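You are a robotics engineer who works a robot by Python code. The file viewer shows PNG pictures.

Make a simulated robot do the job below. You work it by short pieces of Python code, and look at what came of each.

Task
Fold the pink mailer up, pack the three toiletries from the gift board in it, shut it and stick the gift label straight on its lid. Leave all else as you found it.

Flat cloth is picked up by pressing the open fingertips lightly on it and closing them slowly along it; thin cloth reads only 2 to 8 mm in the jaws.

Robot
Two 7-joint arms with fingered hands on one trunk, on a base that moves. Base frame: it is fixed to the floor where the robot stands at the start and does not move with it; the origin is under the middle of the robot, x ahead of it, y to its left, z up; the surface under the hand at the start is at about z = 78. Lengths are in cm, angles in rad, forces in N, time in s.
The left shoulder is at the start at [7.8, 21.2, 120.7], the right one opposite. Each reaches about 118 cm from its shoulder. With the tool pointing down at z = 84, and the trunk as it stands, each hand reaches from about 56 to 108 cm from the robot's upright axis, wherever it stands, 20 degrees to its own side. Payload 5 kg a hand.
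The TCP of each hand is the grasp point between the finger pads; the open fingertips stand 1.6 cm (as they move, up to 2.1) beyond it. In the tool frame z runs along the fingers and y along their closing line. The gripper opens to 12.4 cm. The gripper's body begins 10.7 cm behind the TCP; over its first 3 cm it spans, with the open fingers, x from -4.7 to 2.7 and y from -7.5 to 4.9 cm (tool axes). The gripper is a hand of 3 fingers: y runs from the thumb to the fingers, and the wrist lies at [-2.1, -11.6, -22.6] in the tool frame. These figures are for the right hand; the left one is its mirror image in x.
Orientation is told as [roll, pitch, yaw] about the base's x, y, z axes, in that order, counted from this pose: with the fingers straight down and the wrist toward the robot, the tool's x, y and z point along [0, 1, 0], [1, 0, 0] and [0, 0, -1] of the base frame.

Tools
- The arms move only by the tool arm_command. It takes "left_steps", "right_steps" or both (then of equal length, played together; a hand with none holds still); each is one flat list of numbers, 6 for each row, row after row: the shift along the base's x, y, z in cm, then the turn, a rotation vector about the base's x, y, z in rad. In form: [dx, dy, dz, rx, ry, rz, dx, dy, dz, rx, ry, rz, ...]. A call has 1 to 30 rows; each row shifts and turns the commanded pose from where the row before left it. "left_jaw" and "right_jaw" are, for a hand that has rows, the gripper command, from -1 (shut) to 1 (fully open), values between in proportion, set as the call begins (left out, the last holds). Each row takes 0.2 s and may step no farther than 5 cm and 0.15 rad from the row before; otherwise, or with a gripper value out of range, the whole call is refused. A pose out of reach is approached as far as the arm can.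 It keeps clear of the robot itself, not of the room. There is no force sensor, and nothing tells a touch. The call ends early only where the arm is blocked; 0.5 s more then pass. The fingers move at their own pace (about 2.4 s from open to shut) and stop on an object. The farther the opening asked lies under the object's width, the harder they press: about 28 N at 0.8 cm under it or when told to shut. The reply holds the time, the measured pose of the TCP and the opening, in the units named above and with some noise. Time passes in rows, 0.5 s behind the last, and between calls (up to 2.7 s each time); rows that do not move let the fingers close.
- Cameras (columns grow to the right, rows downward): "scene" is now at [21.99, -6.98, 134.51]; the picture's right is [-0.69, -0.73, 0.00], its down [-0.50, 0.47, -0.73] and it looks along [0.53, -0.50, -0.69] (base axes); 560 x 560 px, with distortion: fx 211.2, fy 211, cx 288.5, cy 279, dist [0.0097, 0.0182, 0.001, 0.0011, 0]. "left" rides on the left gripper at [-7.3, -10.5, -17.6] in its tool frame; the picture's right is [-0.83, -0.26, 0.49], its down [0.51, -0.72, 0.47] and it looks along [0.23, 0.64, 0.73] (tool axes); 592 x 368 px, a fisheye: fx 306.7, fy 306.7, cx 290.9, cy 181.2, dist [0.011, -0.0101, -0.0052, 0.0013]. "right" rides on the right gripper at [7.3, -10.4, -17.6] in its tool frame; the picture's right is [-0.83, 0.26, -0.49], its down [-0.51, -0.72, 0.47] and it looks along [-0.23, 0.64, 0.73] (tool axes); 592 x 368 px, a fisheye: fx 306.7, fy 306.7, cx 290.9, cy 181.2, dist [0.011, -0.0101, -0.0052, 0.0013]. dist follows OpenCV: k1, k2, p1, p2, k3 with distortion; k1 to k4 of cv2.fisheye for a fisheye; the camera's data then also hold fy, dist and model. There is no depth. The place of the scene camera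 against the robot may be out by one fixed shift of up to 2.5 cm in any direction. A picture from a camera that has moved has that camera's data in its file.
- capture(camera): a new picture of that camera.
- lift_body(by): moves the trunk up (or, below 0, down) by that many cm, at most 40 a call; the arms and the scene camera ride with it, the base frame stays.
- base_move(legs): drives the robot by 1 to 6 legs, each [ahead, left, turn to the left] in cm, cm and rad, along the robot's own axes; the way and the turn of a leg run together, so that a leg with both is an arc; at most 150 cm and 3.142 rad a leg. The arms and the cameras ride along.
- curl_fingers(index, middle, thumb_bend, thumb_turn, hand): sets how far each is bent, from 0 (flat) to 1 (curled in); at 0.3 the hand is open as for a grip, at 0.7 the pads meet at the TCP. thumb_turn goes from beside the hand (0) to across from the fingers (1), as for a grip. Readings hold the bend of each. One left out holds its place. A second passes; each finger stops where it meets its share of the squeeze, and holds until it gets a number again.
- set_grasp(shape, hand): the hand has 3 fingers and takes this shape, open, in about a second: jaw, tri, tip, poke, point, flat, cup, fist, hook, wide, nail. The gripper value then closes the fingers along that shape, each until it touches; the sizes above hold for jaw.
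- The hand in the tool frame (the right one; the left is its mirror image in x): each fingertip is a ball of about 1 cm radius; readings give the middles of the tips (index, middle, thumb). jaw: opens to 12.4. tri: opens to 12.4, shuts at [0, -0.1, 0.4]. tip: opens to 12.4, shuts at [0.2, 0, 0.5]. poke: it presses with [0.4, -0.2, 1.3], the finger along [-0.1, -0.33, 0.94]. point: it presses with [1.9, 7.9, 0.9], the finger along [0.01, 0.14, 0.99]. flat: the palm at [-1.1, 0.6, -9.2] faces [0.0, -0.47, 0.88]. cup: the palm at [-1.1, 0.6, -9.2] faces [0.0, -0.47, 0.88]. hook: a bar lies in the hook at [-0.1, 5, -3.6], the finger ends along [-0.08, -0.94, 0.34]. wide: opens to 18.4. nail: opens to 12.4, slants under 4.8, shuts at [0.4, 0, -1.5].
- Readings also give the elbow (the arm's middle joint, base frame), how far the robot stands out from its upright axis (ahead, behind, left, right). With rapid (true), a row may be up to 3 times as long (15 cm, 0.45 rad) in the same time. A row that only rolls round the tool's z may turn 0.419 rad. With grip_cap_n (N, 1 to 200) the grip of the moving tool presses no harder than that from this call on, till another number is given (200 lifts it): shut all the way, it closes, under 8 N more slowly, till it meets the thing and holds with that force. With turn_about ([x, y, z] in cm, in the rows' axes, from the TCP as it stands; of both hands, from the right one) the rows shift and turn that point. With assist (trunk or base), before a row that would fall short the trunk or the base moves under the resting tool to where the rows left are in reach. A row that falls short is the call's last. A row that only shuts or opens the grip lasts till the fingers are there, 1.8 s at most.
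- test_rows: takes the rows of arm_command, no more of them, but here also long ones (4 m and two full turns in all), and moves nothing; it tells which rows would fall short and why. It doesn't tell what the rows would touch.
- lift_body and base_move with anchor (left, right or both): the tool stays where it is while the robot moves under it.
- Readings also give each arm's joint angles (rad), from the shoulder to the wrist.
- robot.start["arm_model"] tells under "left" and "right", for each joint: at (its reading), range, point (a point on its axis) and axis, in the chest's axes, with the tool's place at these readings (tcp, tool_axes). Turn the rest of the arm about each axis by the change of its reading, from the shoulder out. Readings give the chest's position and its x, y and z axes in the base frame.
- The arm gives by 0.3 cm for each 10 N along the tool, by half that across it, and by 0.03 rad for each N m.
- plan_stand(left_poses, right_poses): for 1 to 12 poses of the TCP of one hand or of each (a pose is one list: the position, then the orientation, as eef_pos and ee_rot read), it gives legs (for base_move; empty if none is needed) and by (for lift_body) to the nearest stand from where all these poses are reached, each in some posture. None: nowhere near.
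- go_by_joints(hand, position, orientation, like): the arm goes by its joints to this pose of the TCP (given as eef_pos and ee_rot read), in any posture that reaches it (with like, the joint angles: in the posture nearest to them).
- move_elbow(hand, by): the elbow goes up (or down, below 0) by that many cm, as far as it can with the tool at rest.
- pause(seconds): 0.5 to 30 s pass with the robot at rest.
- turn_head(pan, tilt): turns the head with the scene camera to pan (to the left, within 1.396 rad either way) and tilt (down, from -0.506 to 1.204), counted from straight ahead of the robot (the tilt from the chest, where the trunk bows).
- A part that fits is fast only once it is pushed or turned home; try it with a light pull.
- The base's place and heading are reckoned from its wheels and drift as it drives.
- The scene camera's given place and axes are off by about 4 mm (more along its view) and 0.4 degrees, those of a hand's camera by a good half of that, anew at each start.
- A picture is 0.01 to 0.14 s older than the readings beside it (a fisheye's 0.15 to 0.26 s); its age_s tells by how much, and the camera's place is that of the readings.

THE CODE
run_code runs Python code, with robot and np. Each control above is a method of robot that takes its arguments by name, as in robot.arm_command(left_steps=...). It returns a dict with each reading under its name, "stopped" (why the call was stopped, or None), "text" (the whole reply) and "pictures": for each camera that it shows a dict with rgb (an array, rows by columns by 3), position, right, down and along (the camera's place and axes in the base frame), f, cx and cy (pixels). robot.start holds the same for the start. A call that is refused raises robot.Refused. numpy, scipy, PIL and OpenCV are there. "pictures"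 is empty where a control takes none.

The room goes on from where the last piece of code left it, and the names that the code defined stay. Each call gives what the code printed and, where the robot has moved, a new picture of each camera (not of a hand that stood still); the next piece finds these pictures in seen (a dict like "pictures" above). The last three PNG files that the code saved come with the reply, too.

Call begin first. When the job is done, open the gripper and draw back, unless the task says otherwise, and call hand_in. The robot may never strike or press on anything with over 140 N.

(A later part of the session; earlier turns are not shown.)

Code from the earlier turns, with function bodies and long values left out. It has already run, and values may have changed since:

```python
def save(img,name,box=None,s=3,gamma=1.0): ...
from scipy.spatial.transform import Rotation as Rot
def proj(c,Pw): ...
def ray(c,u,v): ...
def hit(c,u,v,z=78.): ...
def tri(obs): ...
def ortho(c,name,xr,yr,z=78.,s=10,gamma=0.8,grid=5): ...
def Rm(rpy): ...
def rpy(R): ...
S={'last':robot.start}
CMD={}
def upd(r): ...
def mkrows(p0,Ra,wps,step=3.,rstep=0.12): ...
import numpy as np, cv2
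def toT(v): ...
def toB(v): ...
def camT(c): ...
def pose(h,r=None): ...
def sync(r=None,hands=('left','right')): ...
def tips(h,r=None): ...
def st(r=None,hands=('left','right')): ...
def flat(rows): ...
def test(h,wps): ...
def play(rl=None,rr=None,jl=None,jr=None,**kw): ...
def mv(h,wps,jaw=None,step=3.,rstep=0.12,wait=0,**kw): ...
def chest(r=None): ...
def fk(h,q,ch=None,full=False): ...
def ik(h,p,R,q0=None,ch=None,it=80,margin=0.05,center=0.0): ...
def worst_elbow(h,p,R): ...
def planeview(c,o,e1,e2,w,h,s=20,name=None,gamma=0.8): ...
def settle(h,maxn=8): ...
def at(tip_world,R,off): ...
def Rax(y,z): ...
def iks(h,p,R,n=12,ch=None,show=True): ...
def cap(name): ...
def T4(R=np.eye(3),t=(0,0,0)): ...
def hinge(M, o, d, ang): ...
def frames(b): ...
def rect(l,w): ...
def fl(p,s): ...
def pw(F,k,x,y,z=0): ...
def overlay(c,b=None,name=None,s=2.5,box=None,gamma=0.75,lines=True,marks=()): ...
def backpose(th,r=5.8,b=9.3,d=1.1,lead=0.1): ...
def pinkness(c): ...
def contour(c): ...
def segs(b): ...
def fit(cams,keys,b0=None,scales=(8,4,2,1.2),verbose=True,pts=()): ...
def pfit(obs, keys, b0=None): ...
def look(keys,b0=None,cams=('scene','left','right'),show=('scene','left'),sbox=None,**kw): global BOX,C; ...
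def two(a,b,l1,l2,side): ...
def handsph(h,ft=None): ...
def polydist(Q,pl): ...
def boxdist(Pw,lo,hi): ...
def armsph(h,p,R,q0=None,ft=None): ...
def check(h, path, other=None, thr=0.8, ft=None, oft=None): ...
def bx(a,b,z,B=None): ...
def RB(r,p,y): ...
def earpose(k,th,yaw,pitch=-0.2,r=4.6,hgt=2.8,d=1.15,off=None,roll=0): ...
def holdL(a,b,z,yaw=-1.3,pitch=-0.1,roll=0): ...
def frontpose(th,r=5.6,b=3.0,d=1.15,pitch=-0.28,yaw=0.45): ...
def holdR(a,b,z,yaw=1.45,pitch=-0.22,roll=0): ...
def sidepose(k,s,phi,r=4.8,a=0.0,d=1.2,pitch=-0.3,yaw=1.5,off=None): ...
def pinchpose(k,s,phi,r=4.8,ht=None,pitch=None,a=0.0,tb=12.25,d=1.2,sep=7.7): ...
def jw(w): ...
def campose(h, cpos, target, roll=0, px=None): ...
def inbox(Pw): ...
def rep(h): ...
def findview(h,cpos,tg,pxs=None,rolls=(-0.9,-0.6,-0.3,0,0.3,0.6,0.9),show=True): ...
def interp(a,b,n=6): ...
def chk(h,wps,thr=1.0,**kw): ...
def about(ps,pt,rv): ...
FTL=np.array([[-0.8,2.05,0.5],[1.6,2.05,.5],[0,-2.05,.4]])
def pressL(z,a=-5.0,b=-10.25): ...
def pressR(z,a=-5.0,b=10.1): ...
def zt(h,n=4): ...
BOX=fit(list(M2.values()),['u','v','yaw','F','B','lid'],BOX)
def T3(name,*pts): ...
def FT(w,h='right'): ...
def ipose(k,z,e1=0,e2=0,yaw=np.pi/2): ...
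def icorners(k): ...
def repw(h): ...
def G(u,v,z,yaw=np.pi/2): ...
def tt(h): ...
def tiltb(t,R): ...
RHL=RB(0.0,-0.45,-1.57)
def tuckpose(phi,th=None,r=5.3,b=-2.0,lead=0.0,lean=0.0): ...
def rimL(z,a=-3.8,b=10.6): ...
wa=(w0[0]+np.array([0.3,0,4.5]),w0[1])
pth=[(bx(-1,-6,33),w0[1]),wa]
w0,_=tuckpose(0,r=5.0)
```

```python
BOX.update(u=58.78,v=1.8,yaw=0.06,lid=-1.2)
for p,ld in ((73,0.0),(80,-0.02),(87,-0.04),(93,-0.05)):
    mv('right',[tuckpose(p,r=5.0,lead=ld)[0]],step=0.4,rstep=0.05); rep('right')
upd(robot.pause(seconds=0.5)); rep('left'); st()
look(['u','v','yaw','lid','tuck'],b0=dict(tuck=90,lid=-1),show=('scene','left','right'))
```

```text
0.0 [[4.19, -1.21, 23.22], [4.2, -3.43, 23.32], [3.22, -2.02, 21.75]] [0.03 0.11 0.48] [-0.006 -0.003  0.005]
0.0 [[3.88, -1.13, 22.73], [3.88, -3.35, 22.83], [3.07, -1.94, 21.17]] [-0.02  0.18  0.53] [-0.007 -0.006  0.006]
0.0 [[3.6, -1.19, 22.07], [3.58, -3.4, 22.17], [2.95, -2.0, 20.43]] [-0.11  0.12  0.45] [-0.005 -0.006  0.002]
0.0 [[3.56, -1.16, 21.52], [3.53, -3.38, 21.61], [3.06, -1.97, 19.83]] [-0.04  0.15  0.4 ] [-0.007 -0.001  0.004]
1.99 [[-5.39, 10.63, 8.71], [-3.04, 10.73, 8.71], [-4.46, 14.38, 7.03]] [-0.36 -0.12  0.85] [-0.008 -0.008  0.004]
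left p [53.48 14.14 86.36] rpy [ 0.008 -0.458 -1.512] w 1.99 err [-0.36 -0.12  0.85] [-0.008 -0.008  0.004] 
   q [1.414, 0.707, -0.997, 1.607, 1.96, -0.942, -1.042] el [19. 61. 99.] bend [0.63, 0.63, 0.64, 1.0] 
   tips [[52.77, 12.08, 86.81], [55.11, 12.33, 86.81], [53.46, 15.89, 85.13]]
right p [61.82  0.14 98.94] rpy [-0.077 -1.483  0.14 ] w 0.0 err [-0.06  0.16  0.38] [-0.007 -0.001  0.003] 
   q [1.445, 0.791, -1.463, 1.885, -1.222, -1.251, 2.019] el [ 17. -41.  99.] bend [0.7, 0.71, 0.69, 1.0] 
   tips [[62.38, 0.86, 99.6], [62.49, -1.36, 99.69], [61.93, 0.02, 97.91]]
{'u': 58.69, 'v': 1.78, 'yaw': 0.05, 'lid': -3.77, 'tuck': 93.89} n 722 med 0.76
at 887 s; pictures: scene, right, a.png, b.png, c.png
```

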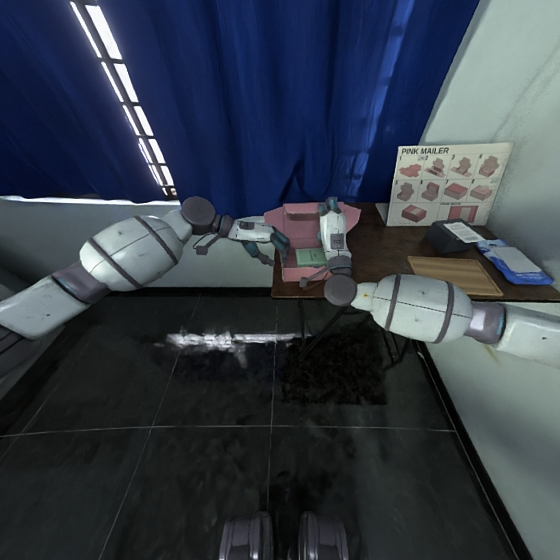

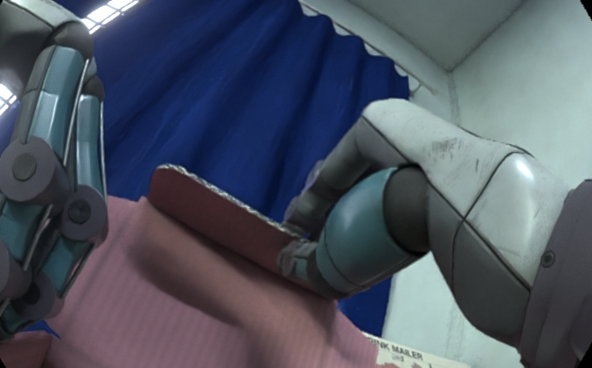

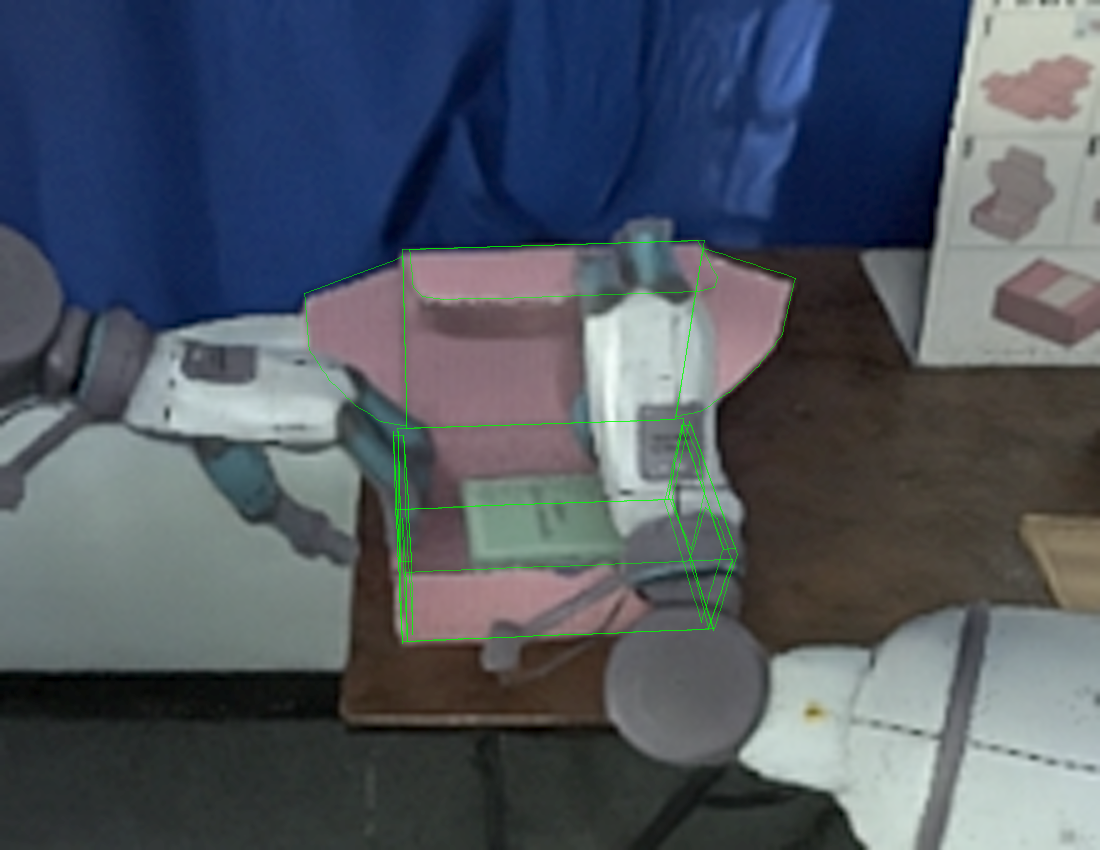

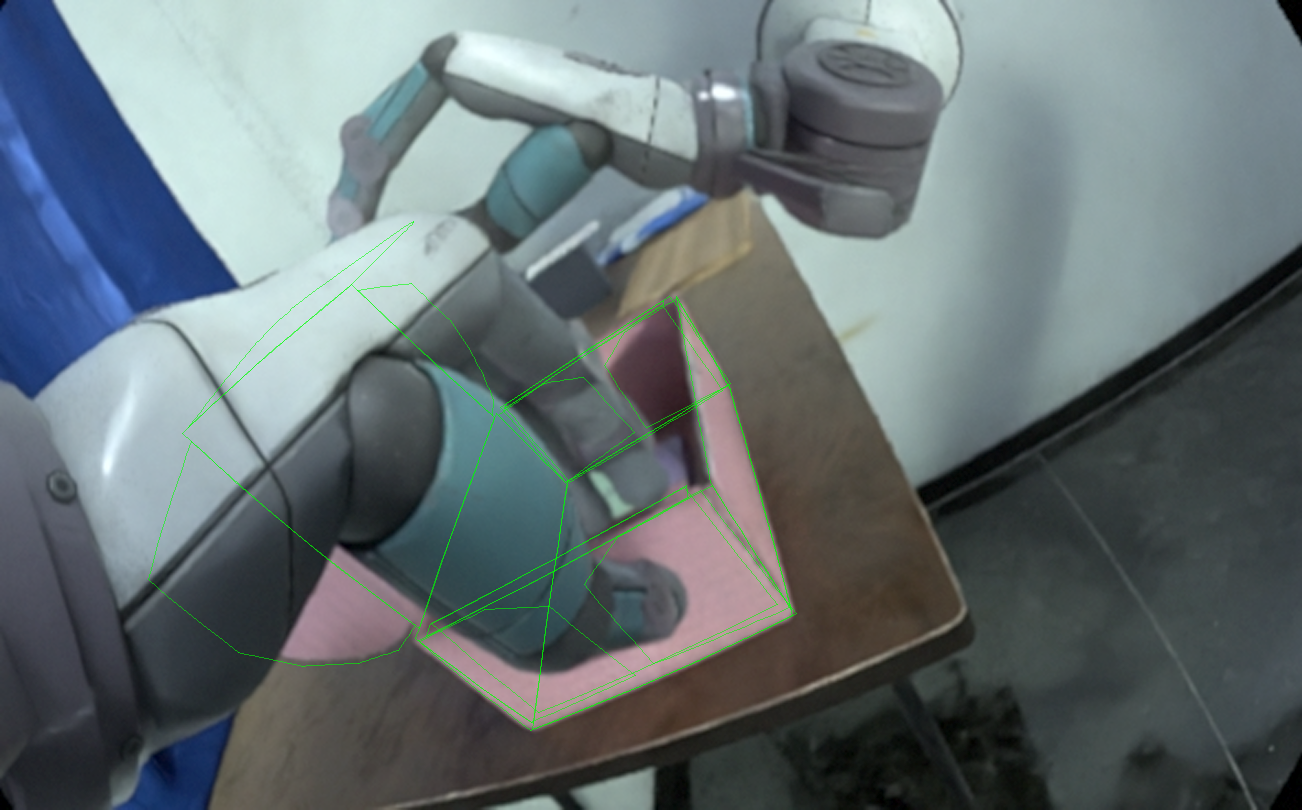

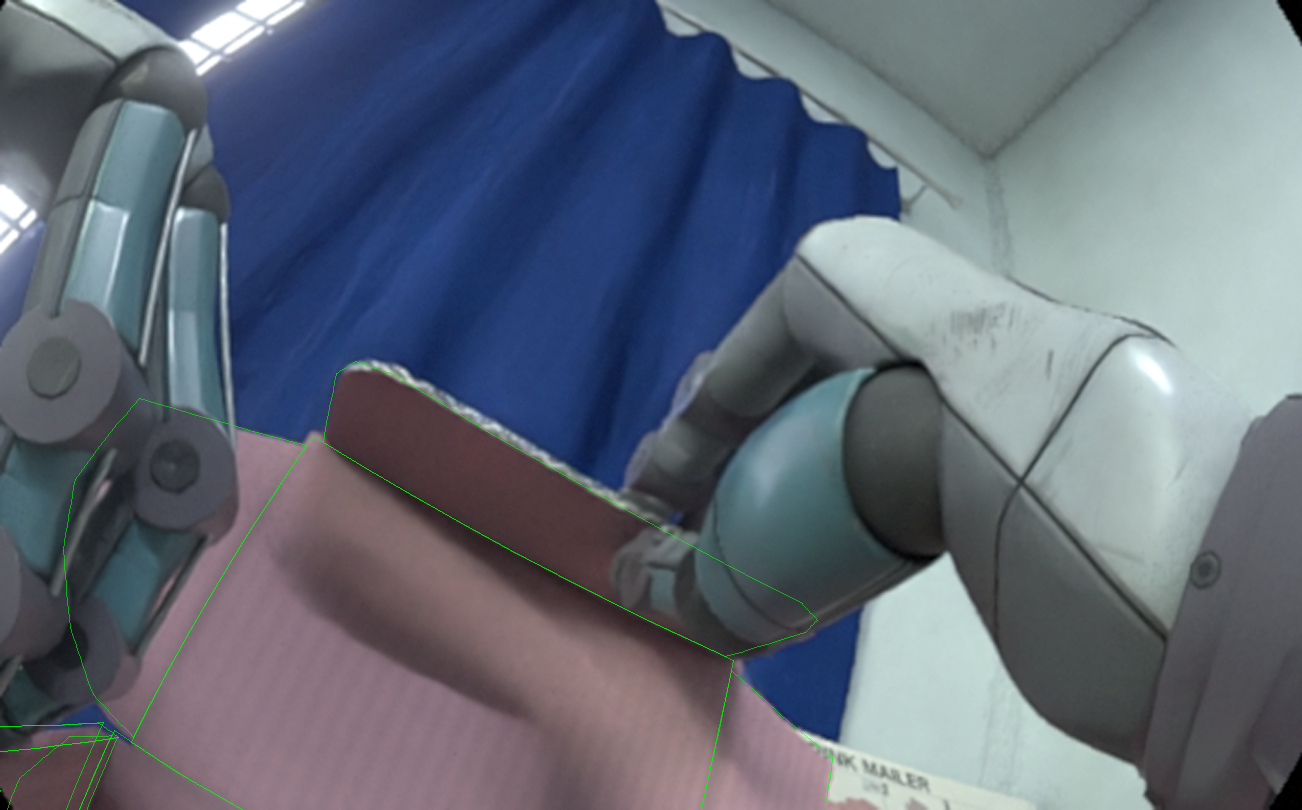

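```python
BOX.update(u=58.75,v=1.8,yaw=0.058,lid=-1.5)
mv('right',[tuckpose(p,r=5.0)[0] for p in (85,75,65,56)],step=0.6,rstep=0.08); rep('right')
mv('right',[tuple(CMD['right'])],jaw=jw(4.0),wait=3); settle('right')
w=tuckpose(56,r=11.0)[0]
mv('right',[w],step=1.5)
mv('right',[(bx(-4,-20,24),RB(0,-0.6,0.6))],step=2.5); upd(robot.pause(seconds=0.7))
look(['u','v','yaw','lid','tuck'],b0=dict(tuck=55,lid=-1),show=('scene','left','right'))
```

```text
0.0 [[5.16, -1.2, 24.11], [5.19, -3.43, 24.04], [3.95, -2.02, 22.87]] [0.15 0.1  0.14] [-0.004 -0.004  0.004]
{'u': 58.67, 'v': 1.85, 'yaw': 0.055, 'lid': -3.09, 'tuck': 61.57} n 1081 med 0.61
at 900 s; pictures: scene, right, a.png, b.png, c.png
```

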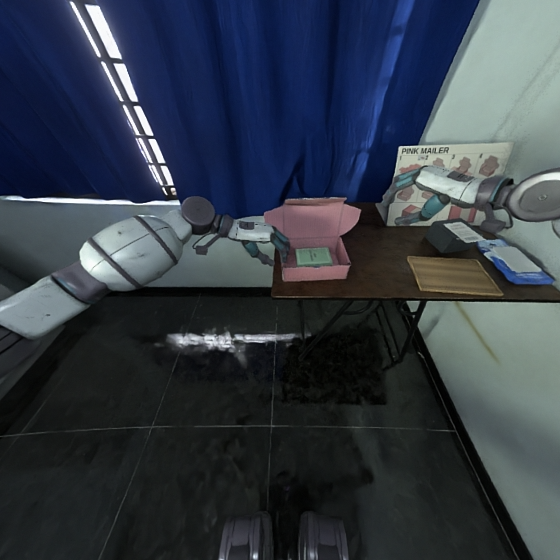

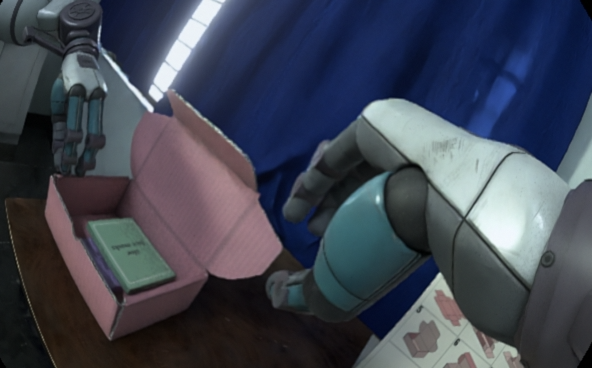

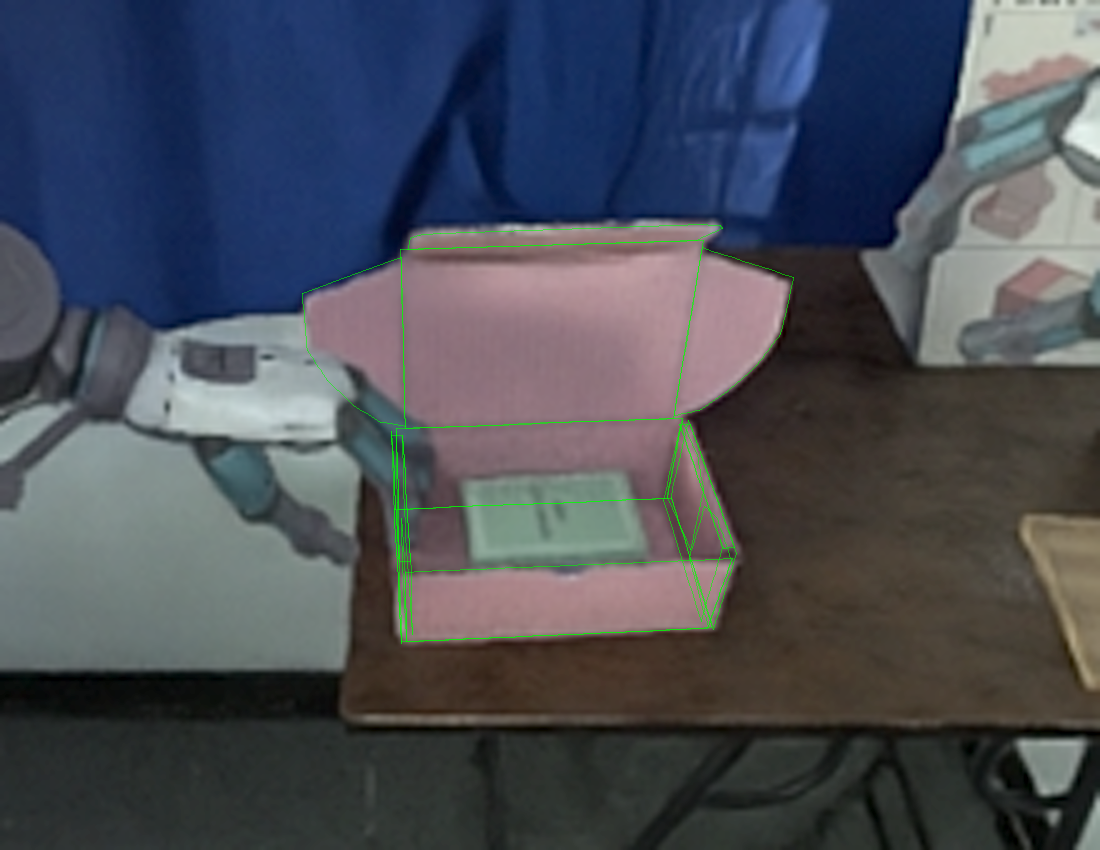

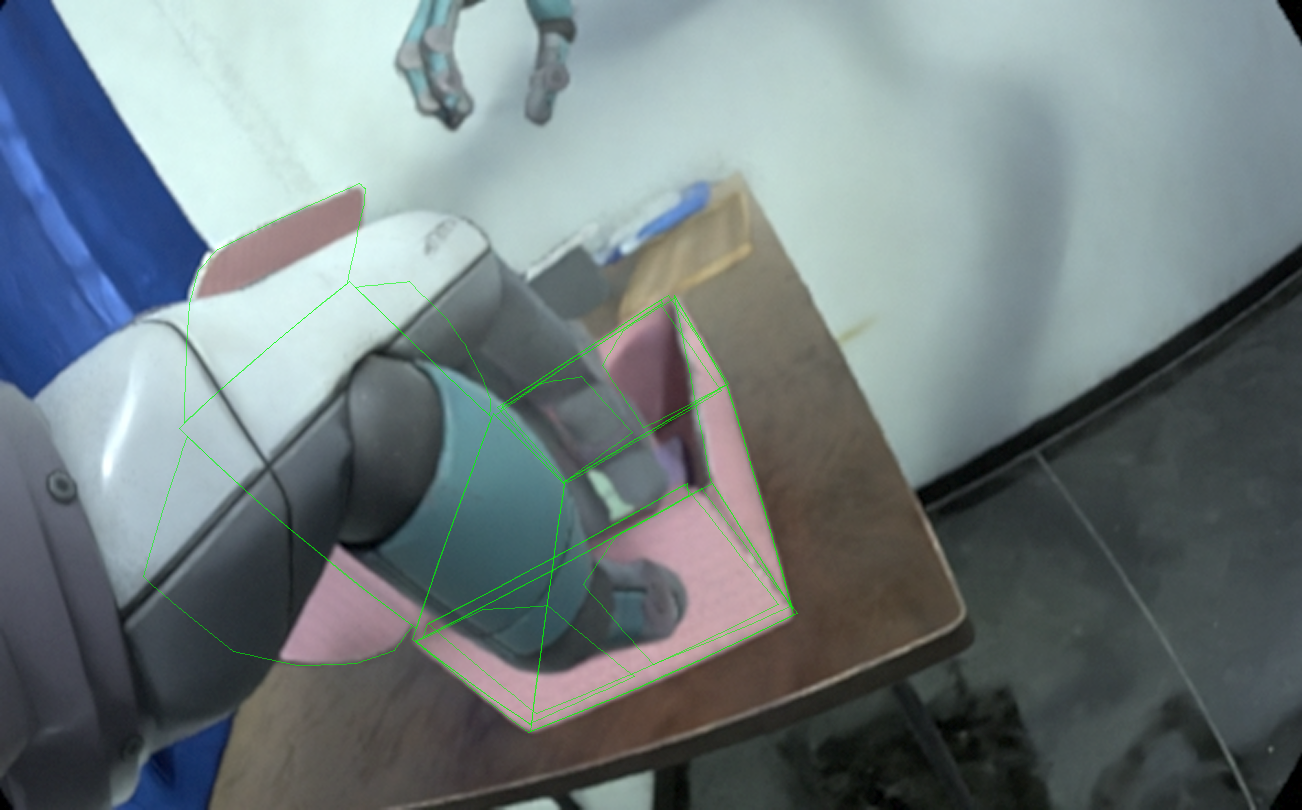

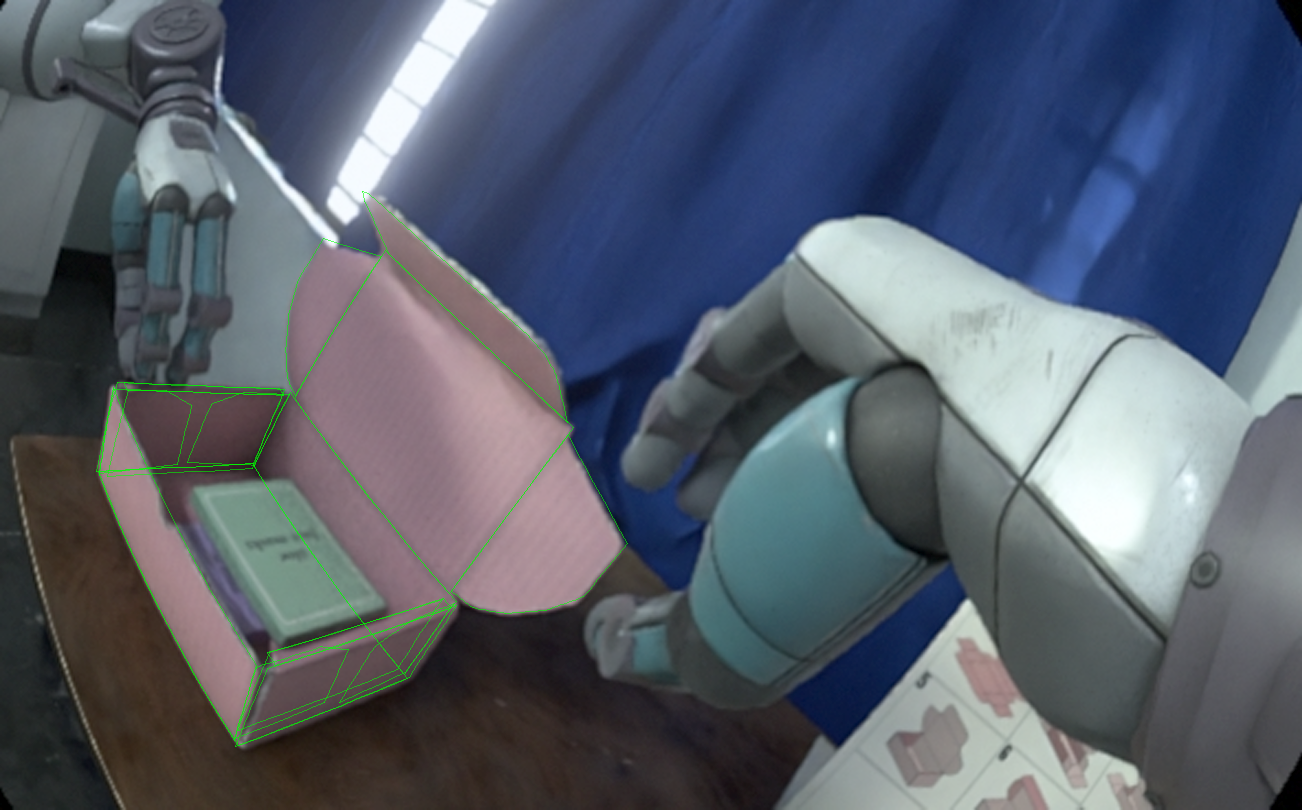

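```python
BOX.update(u=58.72,v=1.83,yaw=0.057,lid=-2.5,tuck=60)
LID0=BOX['lid']
def dustpose(k,phi,th=0,r=4.9,y=8.3,lead=0.0,up=0.0):
    sg=1 if k=='L' else -1
    bb=dict(BOX,**{'d'+k:phi,'lid':LID0+th}); F=frames(bb); M=F['d'+k][:3,:3]
    z=-M[:,0]; yy=-M[:,2]; R=np.array([np.cross(yy,z),yy,z]).T
    ax=F['lid'][:3,0]
    R=Rot.from_rotvec(ax*sg*lead).as_matrix()@Rot.from_rotvec(yy*up*(-sg)).as_matrix()@R
    P=pw(F,'d'+k,r,-sg*y,0)
    return (P-R@np.array([0.2*sg,0,0.45]),R),bb
def holdC(h,z,a=1.0,b=None,yaw=1.35,pitch=-0.12):
    sg=1 if h=='left' else -1
    return at(bx(a,sg*1.5 if b is None else b,z),RB(0,pitch,-sg*yaw),(0.2*sg,0.1,0.45))
hl=holdC('left',4.3)
for up in (0,0.4,-0.4):
    print('up',up); q=S['last']['right_joint angles']
    for phi,th in ((0,0),(30,8),(60,7),(95,0)):
        w,bb=dustpose('R',phi,th,up=up); q,e,er,pts=ik('right',w[0],w[1],q)
        print(phi,inbox(w[0]),'wrist',np.round(w[0]+w[1]@np.array([-2.1,-11.6,-22.6])),np.round(q,2),round(e,2),np.round(pts[3]))
        check('right',[(w,bb)],thr=1.5,ft=FT(0.3),other=hl,oft=FT(0.3,'left'))
for th in (0,10,20): check('left',[(hl,dict(BOX,lid=LID0+th))],thr=2.5,ft=FT(0.3,'left'))
```

```text
up 0
0 [  8.22 -15.1   15.73] wrist [ 57. -36.  93.] [ 1.18  0.7  -0.52  1.22  2.28 -0.86  0.22] 0.0 [ 13. -39.  93.]
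  clear: midtip/dR 0.1@0, idxtip/dR 0.1@0, thbtip/dR 0.1@0, thb/dR 0.3@0, mid/dR 0.4@0, idx/dR 0.4@0 | q [ 1.18  0.7  -0.52  1.22  2.28 -0.86  0.22]
30 [  4.36 -14.38  15.71] wrist [ 43. -27.  91.] [ 0.92  0.88 -0.59  1.72  2.13  0.02  0.37] 0.01 [  3. -45.  92.]
  clear: midtip/dR 0.1@0, idxtip/dR 0.1@0, thbtip/dR 0.1@0, thb/dR 0.3@0, mid/dR 0.4@0, idx/dR 0.4@0 | q [ 0.93  0.89 -0.61  1.71  1.91  0.03  0.6 ]
60 [  2.55 -12.42  15.74] wrist [ 37. -13.  92.] [ 1.22  0.95 -1.16  1.96  2.5   1.01  0.14] 0.0 [  8. -46.  98.]
  clear: midtip/dR 0.0@0, idxtip/dR 0.0@0, thbtip/dR 0.1@0, thb/dR 0.3@0, mid/dR 0.4@0, idx/dR 0.4@0 | q [ 0.65 -0.2   0.23  1.96  0.29 -0.52  1.09]
95 [ 2.93 -9.28 16.33] wrist [40.  5. 95.] [ 1.13  0.51 -0.94  1.88  2.43  1.7  -0.31] 0.0 [ 14. -30.  87.]
  clear: idxtip/dR 0.0@0, midtip/dR 0.1@0, thbtip/dR 0.1@0, thb/dR 0.3@0, mid/dR 0.4@0, idx/dR 0.4@0 | q [ 0.92  0.31 -0.63  1.88  2.23  1.48 -0.51]
up 0.4
0 [  8.2  -15.14  15.54] wrist [ 56. -34.  84.] [ 1.22  0.94 -1.06  1.63  1.27  0.35  1.72] 5.1 [  9. -46.  99.]
  ik? 0 16.8
  clear: idxtip/dR 0.0@0, midtip/dR 0.1@0, thbtip/dR 0.1@0, wrist/board 0.2@0, thb/dR 0.3@0, mid/dR 0.4@0, idx/dR 0.4@0, wrist/table 1.1@0 | q [ 1.22  0.94 -1.06  1.63  1.27  0.35  1.72]
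30 [  4.35 -14.42  15.52] wrist [ 45. -25.  82.] [ 1.11  0.89 -0.99  1.56  1.23  0.6   1.58] 0.0 [  7. -45.  95.]
  clear: wrist/table -0.8@0, midtip/dR 0.1@0, idxtip/dR 0.1@0, thbtip/dR 0.1@0, thb/dR 0.3@0, mid/dR 0.4@0, idx/dR 0.4@0 | q [ 0.73  0.32 -0.02  1.56  2.3  -0.42 -0.05]
60 [  2.52 -12.45  15.55] wrist [ 39. -12.  83.] [ 0.83  0.65 -0.68  1.77  1.84  0.8   0.54] 0.01 [  2. -37.  84.]
  clear: midtip/dR 0.0@0, idxtip/dR 0.0@0, thbtip/dR 0.1@0, thb/dR 0.3@0, mid/dR 0.4@0, idx/dR 0.4@0 | q [ 0.63  0.27 -0.2   1.77  1.6   0.35  0.42]
95 [ 2.86 -9.28 16.15] wrist [41.  5. 86.] [ 0.88  0.31 -0.66  1.71  1.85  1.34 -0.02] 0.0 [  7. -22.  79.]
  clear: midtip/dR 0.0@0, idxtip/dR 0.0@0, thbtip/dR 0.1@0, thb/dR 0.3@0, mid/dR 0.4@0, idx/dR 0.4@0, thb/other 1.4@0 | q [ 0.74  0.08 -0.38  1.71  1.64  1.06 -0.08]
up -0.4
0 [  8.24 -14.99  15.89] wrist [ 58. -35. 102.] [ 1.29  0.76 -0.59  1.31  1.88 -0.93  0.39] 0.0 [ 15. -41.  97.]
  clear: midtip/dR 0.1@0, idxtip/dR 0.1@0, thbtip/dR 0.1@0, thb/dR 0.3@0, mid/dR 0.4@0, idx/dR 0.4@0 | q [ 1.29  0.76 -0.59  1.31  1.88 -0.93  0.39]
30 [  4.42 -14.29  15.87] wrist [ 44. -26. 100.] [ 0.98  0.89 -0.52  1.82  0.78 -0.49  1.54] 0.0 [  4. -46.  94.]
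  clear: midtip/dR 0.0@0, idxtip/dR 0.1@0, thbtip/dR 0.1@0, thb/dR 0.3@0, mid/dR 0.4@0, idx/dR 0.4@0 | q [ 0.87  0.73 -0.29  1.82  0.85 -0.63  1.29]
60 [  2.65 -12.37  15.9 ] wrist [ 38. -13. 101.] [ 0.79  0.47 -0.28  2.05 -0.08 -1.04  1.94] 0.02 [  2. -30.  80.]
  clear: midtip/dR 0.0@0, idxtip/dR 0.0@0, thbtip/dR 0.1@0, thb/dR 0.3@0, mid/dR 0.4@0, idx/dR 0.4@0 | q [ 0.73  0.08  0.02  2.05 -0.05 -1.01  1.44]
95 [ 3.06 -9.29 16.48] wrist [ 42.   5. 104.] [ 0.94  0.1  -0.41  1.92 -0.77 -1.61  2.08] 0.0 [ 10. -13.  79.]
  ik? 0 63.3
  clear: idxtip/dR 0.0@0, midtip/dR 0.1@0, thbtip/dR 0.1@0, thb/dR 0.3@0, mid/dR 0.4@0, idx/dR 0.4@0 | q [ 0.33  1.07  0.02  1.96  2.33 -0.27 -0.21]
  clear: wrist/tuck 1.7@0 | q [ 1.67  0.47 -1.3   1.46  1.51 -0.89 -0.46]
  clear: wrist/tuck -0.3@0, palm/tuck 0.9@0, palm/lid 2.1@0, mid/lid 2.2@0 | q [ 1.67  0.47 -1.3   1.46  1.51 -0.89 -0.46]
  clear: wrist/tuck -1.5@0, palm/tuck -0.8@0, wrist/lid 0.4@0, palm/lid 0.4@0, wrist/dL 0.5@0, mid/lid 0.6@0, palm/dL 1.1@0 | q [ 1.67  0.47 -1.3   1.46  1.51 -0.89 -0.46]
at 900 s; pictures: none, as the robot has not moved
```

```python
WP=7.0
def Rside(k,up=0.3,back=0.0):
    sg=1 if k=='L' else -1; M=frames(BOX)['base'][:3,:3]
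    z=np.array([0,-sg,0.]); y=np.array([1.,0,0]); R=np.array([np.cross(y,z),y,z]).T
    R=Rot.from_rotvec(np.array([0,0,-sg*back])).as_matrix()@Rot.from_rotvec(np.array([sg*up,0,0])).as_matrix()@R
    return M@R
def pushpose(k,phi,th=0,r=5.0,y=8.9,off=1.15,up=0.3,back=0.1):
    sg=1 if k=='L' else -1; h='left' if k=='L' else 'right'
    bb=dict(BOX,**{'d'+k:phi,'lid':LID0+th}); F=frames(bb)
    return at(pw(F,'d'+k,r,-sg*y,-off),Rside(k,up,back),FT(WP,h)[0]),bb
DP=[(0,0),(10,7),(20,11),(33,13),(50,11),(70,6),(85,2),(94,0)]
def holdC(h,z,a=0.8,b=None,yaw=0.7,pitch=-0.35):
    sg=1 if h=='left' else -1
    return at(bx(a,sg*1.5 if b is None else b,z),RB(0,pitch,-sg*yaw),(0,-1.1,0.4))
for k,h,o in (('R','right','left'),('L','left','right')):
    hl=holdC(o,4.3); print(k,np.round(Rside(k,0.3,0.1).T,2))
    for phi,th in DP[::2]+DP[-1:]:
        w,bb=pushpose(k,phi,th)
        print(phi,inbox(w[0]),'wrist',np.round(w[0]+w[1]@np.array([-2.1*(1 if k=='R' else -1),-11.6,-22.6])),worst_elbow(h,*w))
        check(h,[(w,bb)],thr=1.5,ft=FT(WP,h),other=hl,oft=FT(0.3,o))
    for th in (0,20): check(o,[(hl,dict(BOX,lid=LID0+th))],thr=2.5,ft=FT(0.3,o))
```

```text
R [[-0.05  0.29  0.96]
 [ 0.99  0.16  0.  ]
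 [-0.15  0.94 -0.3 ]]
0 [  5.   -15.9   15.32] wrist [ 57. -38.  98.] (np.float64(-47.4), np.float64(77.9))
  clear: idxtip/dR 0.1@0, idx/dR 0.2@0, midtip/dR 0.4@0, mid/dR 0.9@0 | q [ 1.22  0.78 -0.56  1.29  2.14 -0.95  0.12]
20 [  1.53 -15.99  15.43] wrist [ 53. -38.  98.] (np.float64(-49.4), np.float64(74.9))
  clear: idxtip/dR 0.0@0, midtip/dR 0.2@0, idx/dR 0.7@0, mid/dR 1.1@0 | q [ 1.14  0.85 -0.54  1.4   2.16 -0.91  0.14]
50 [ -0.93 -14.99  15.24] wrist [ 51. -37.  98.] (np.float64(-50.5), np.float64(72.5))
  clear: idxtip/dR 0.0@0, midtip/dR 0.5@0, idx/dR 1.1@0 | q [ 1.08  0.89 -0.53  1.49  2.16 -0.86  0.16]
85 [ -1.32 -12.48  15.86] wrist [ 50. -34.  99.] (np.float64(-50.4), np.float64(70.9))
  clear: idxtip/dR 0.0@0, midtip/dR 0.8@0, idx/dR 1.2@0 | q [ 1.08  0.88 -0.54  1.55  2.12 -0.82  0.21]
94 [ -1.18 -11.69  16.03] wrist [ 50. -34.  99.] (np.float64(-50.2), np.float64(70.6))
  clear: idxtip/dR 0.0@0, midtip/dR 0.7@0, idx/dR 1.1@0 | q [ 1.08  0.87 -0.54  1.56  2.1  -0.82  0.23]
  clear:  | q [ 1.38  0.48 -1.08  1.75  0.52 -0.87  0.55]
  clear: mid/lid 0.2@0, palm/lid 0.3@0, palm/tuck 1.7@0, mid/tuck 2.0@0, idx/lid 2.1@0 | q [ 1.38  0.48 -1.08  1.75  0.52 -0.87  0.55]
L [[ 0.01  0.3  -0.96]
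 [ 1.   -0.04  0.  ]
 [-0.04 -0.95 -0.3 ]]
0 [ 5.   15.9  15.32] wrist [52. 41. 98.] (np.float64(6.3), np.float64(68.7))
  clear: idxtip/dL 0.1@0, idx/dL 0.2@0, midtip/dL 0.4@0, mid/dL 0.9@0 | q [ 1.51  0.86 -1.23  1.62  2.18 -0.27  0.37]
20 [ 1.53 15.99 15.43] wrist [49. 41. 98.] (np.float64(4.6), np.float64(65.4))
  clear: idxtip/dL 0.0@0, midtip/dL 0.2@0, idx/dL 0.7@0, mid/dL 1.1@0 | q [ 1.52  0.92 -1.29  1.72  2.15 -0.2   0.43]
50 [-0.93 14.99 15.24] wrist [46. 39. 98.] (np.float64(2.9), np.float64(63.1))
  clear: idxtip/dL 0.0@0, midtip/dL 0.5@0, idx/dL 1.1@0 | q [ 1.57  0.95 -1.38  1.79  2.11 -0.13  0.49]
85 [-1.32 12.48 15.86] wrist [46. 37. 99.] (np.float64(1.1), np.float64(62.4))
  clear: idxtip/dL 0.0@0, midtip/dL 0.8@0, idx/dL 1.2@0 | q [ 1.7   0.92 -1.54  1.81  2.06 -0.04  0.6 ]
94 [-1.18 11.69 16.03] wrist [46. 36. 99.] (np.float64(0.7), np.float64(62.5))
  clear: idxtip/dL 0.0@0, midtip/dL 0.7@0, idx/dL 1.1@0 | q [ 1.74  0.91 -1.59  1.81  2.05 -0.01  0.63]
  clear:  | q [ 1.21  0.74 -0.8   1.77  1.04 -0.76 -0.06]
  clear: mid/lid 0.2@0, palm/lid 0.3@0, palm/tuck 1.7@0, mid/tuck 2.0@0, idx/lid 2.1@0 | q [ 1.21  0.74 -0.8   1.77  1.04 -0.76 -0.06]
at 900 s; pictures: none, as the robot has not moved
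```

```python
p0,R0_=CMD['left']
mv('left',[(p0+np.array([0,0,1.0]),None)],step=0.3); mv('left',[(p0+np.array([0,0,4.0]),None)],jaw=-1,step=1.5); settle('left')
hl=holdC('left',11,a=-0.5,b=2)
chk('left',[hl,holdC('left',5.5,a=0.3)],thr=1.5)
mv('left',[hl,holdC('left',5.5,a=0.6)],step=1.5); rep('left')
for z in (4.7,4.3,3.9,3.5):
    mv('left',[holdC('left',z,a=0.9)],step=0.25); rep('left')
    if pose('left')[0][2]-CMD['left'][0][2]>0.6: break
w1=pushpose('R',0,0,off=2.5)[0]; w0=(w1[0]+np.array([0.3,-5,1]),w1[1])
mv('right',[tuple(CMD['right'])],jaw=jw(WP)); settle('right')
chk('right',[(bx(0,-24,21),w0[1]),w0,w1],thr=2.0)
mv('right',[(bx(0,-24,21),w0[1]),w0],step=2.5); mv('right',[w1],step=1.2); upd(robot.pause(seconds=0.5)); rep('right')
look(['u','v','yaw','lid'],show=('scene','left','right'))
```

```text
clear: mid/tuck 0.1@5, palm/tuck 0.1@5 | q [ 1.46  0.52 -1.17  1.79  0.53 -0.86  0.64]
0.0 [[1.08, -0.34, 6.01], [2.38, 1.71, 5.97], [0.96, 1.06, 5.87]] [-0.27 -0.09 -0.05] [0.002 0.001 0.002]
0.0 [[1.2, -0.49, 5.28], [2.6, 1.64, 5.19], [1.25, 1.02, 5.22]] [-0.37 -0.17  0.09] [0.002 0.001 0.002]
0.0 [[1.2, -0.46, 4.87], [2.78, 1.65, 5.04], [1.31, 1.03, 4.84]] [-0.3  -0.15  0.11] [0.002 0.001 0.002]
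0.0 [[1.08, -0.21, 4.37], [2.65, 1.66, 4.5], [1.36, 1.09, 4.49]] [-0.41 -0.12  0.02] [0.002 0.001 0.002]
0.0 [[1.25, -0.21, 4.35], [2.73, 1.42, 4.41], [1.49, 1.06, 4.52]] [-0.47 -0.22  0.35] [-0.002  0.001  0.   ]
  clear: idxtip/dR 1.3@16, idx/dR 1.3@16, midtip/dR 1.7@16 | q [ 1.24  0.77 -0.58  1.25  2.14 -0.96  0.1 ]
6.73 [[10.7, -14.72, 15.94], [10.86, -15.43, 13.79], [1.77, -16.13, 15.27]] [ 0.05 -0.06  0.17] [-0.004 -0.007 -0.   ]
{'u': 58.91, 'v': 2.09, 'yaw': 0.057, 'lid': -1.69} n 944 med 0.72
at 924 s; pictures: scene, right, left, a.png, b.png, c.png
```

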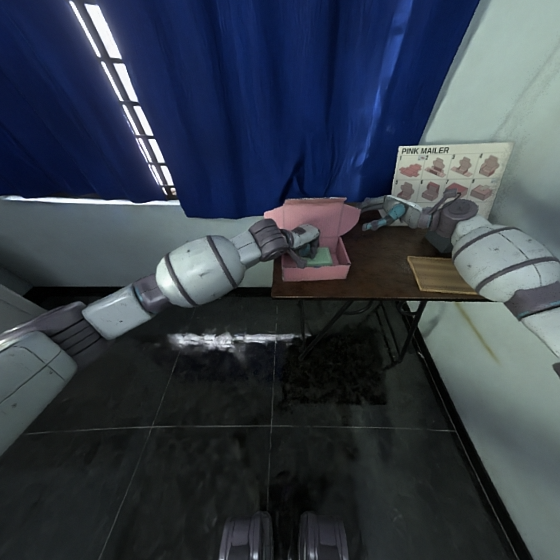

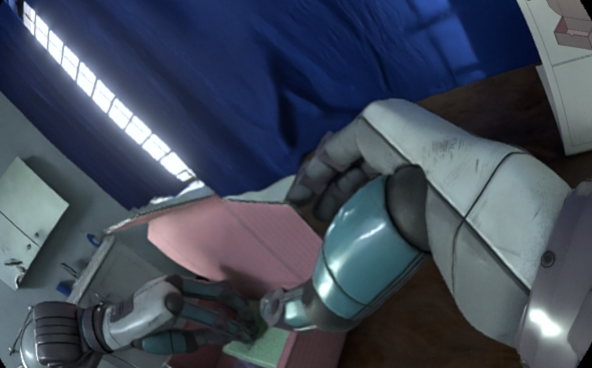

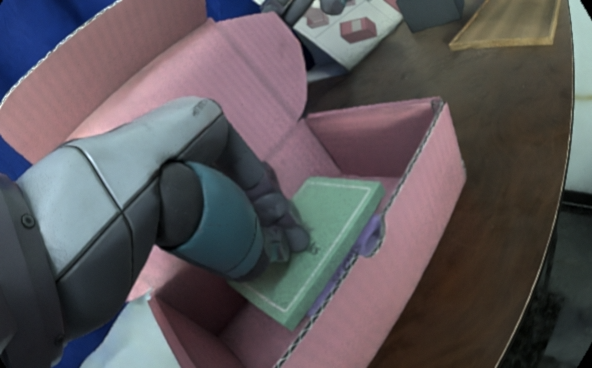

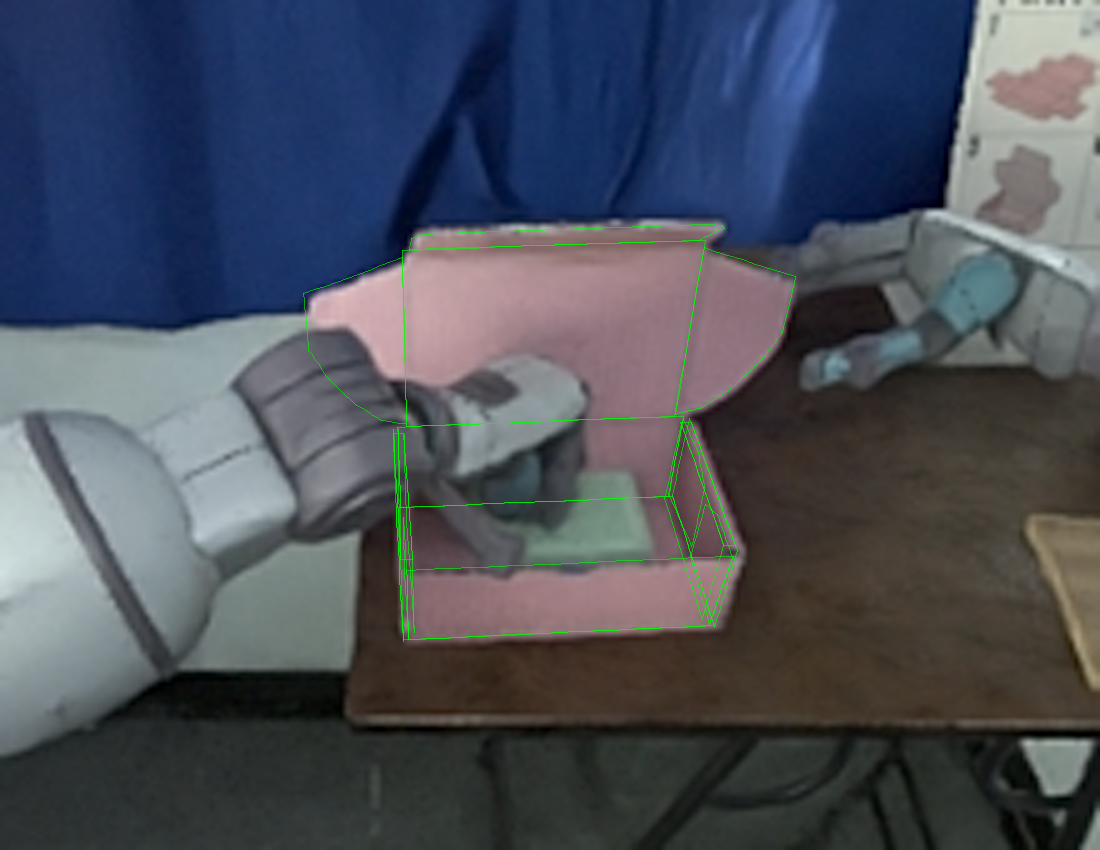

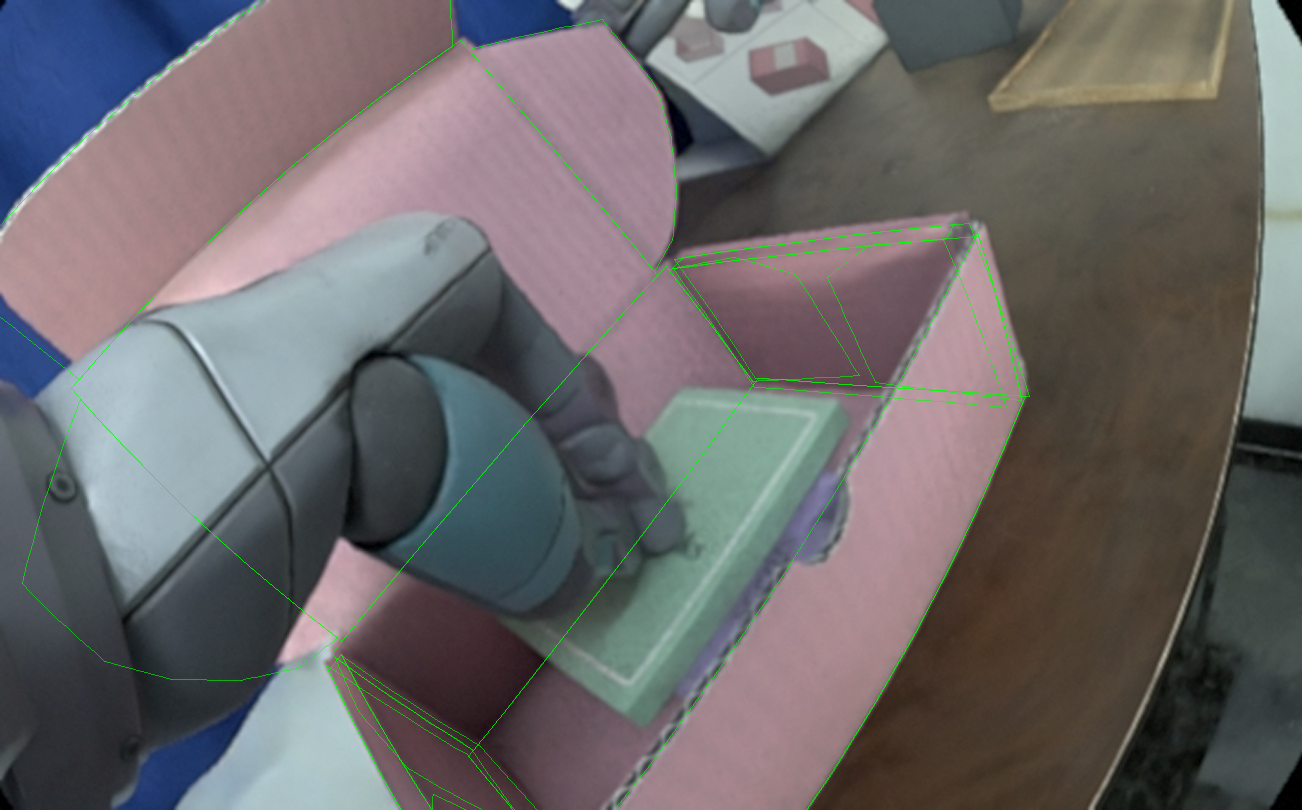

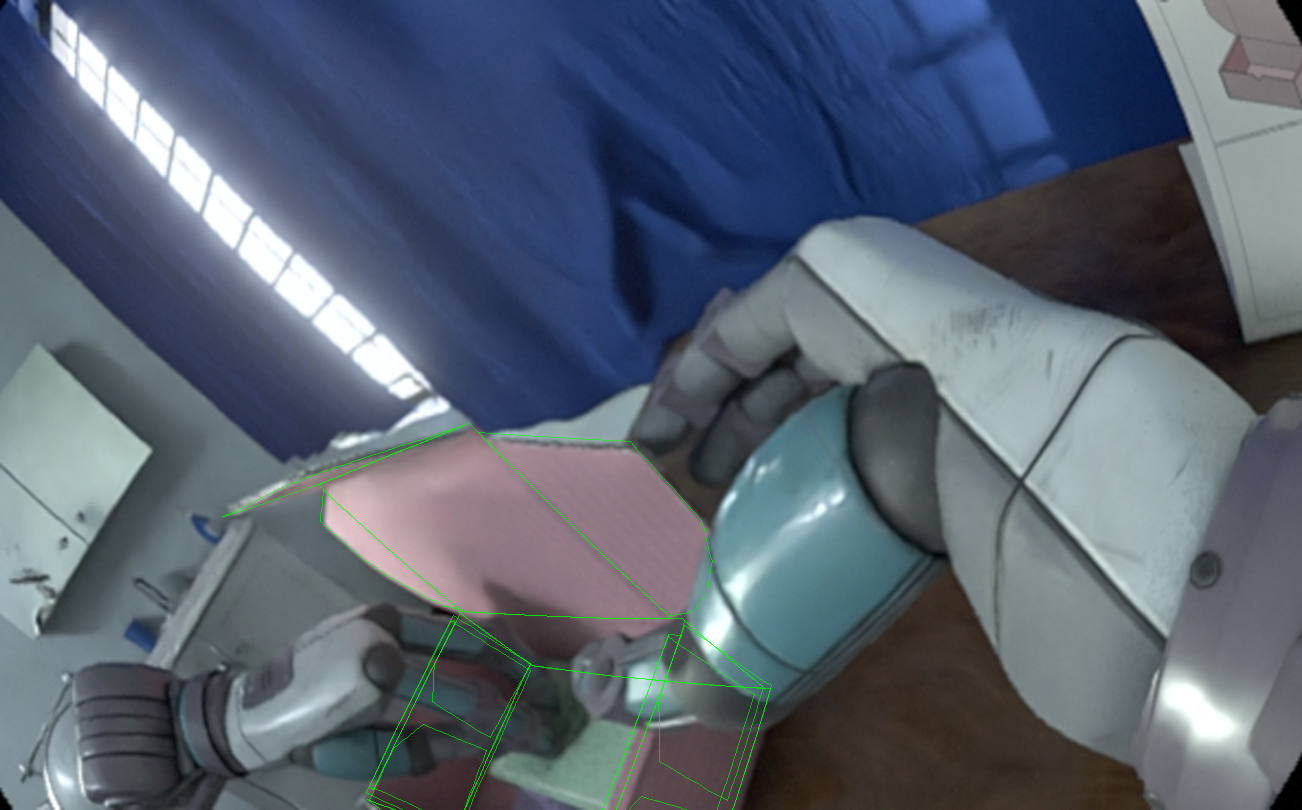

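```python
BOX.update(u=58.8,v=1.9,yaw=0.057,lid=LID0)
p0,R0_=CMD['left']; mv('left',[(p0-np.array([0,0,0.5]),None)],step=0.15); rep('left')
mv('right',[pushpose('R',p,t)[0] for p,t in DP[:5]],step=0.5); upd(robot.pause(seconds=0.5)); rep('right'); rep('left')
look(['u','v','yaw','lid','dR'],b0=dict(lid=9,dR=50),show=('scene','left','right'))
```

```text
0.0 [[0.64, -0.01, 4.3], [2.94, 1.21, 4.42], [1.68, 0.93, 4.66]] [-0.37 -0.14  0.88] [-0.002 -0.009 -0.001]
7.01 [[3.56, -13.98, 16.01], [3.57, -14.71, 13.83], [-5.53, -15.39, 15.31]] [ 0.04 -0.24  0.14] [-0.004 -0.008 -0.002]
0.0 [[0.39, 0.31, 4.25], [3.06, 1.37, 4.27], [1.61, 0.95, 4.66]] [-0.46 -0.06  0.72] [-0.002 -0.009 -0.001]
{'u': 58.71, 'v': 1.69, 'yaw': 0.059, 'lid': 13.94, 'dR': 40.9} n 1046 med 0.72
at 933 s; pictures: scene, right, a.png, b.png, c.png
```

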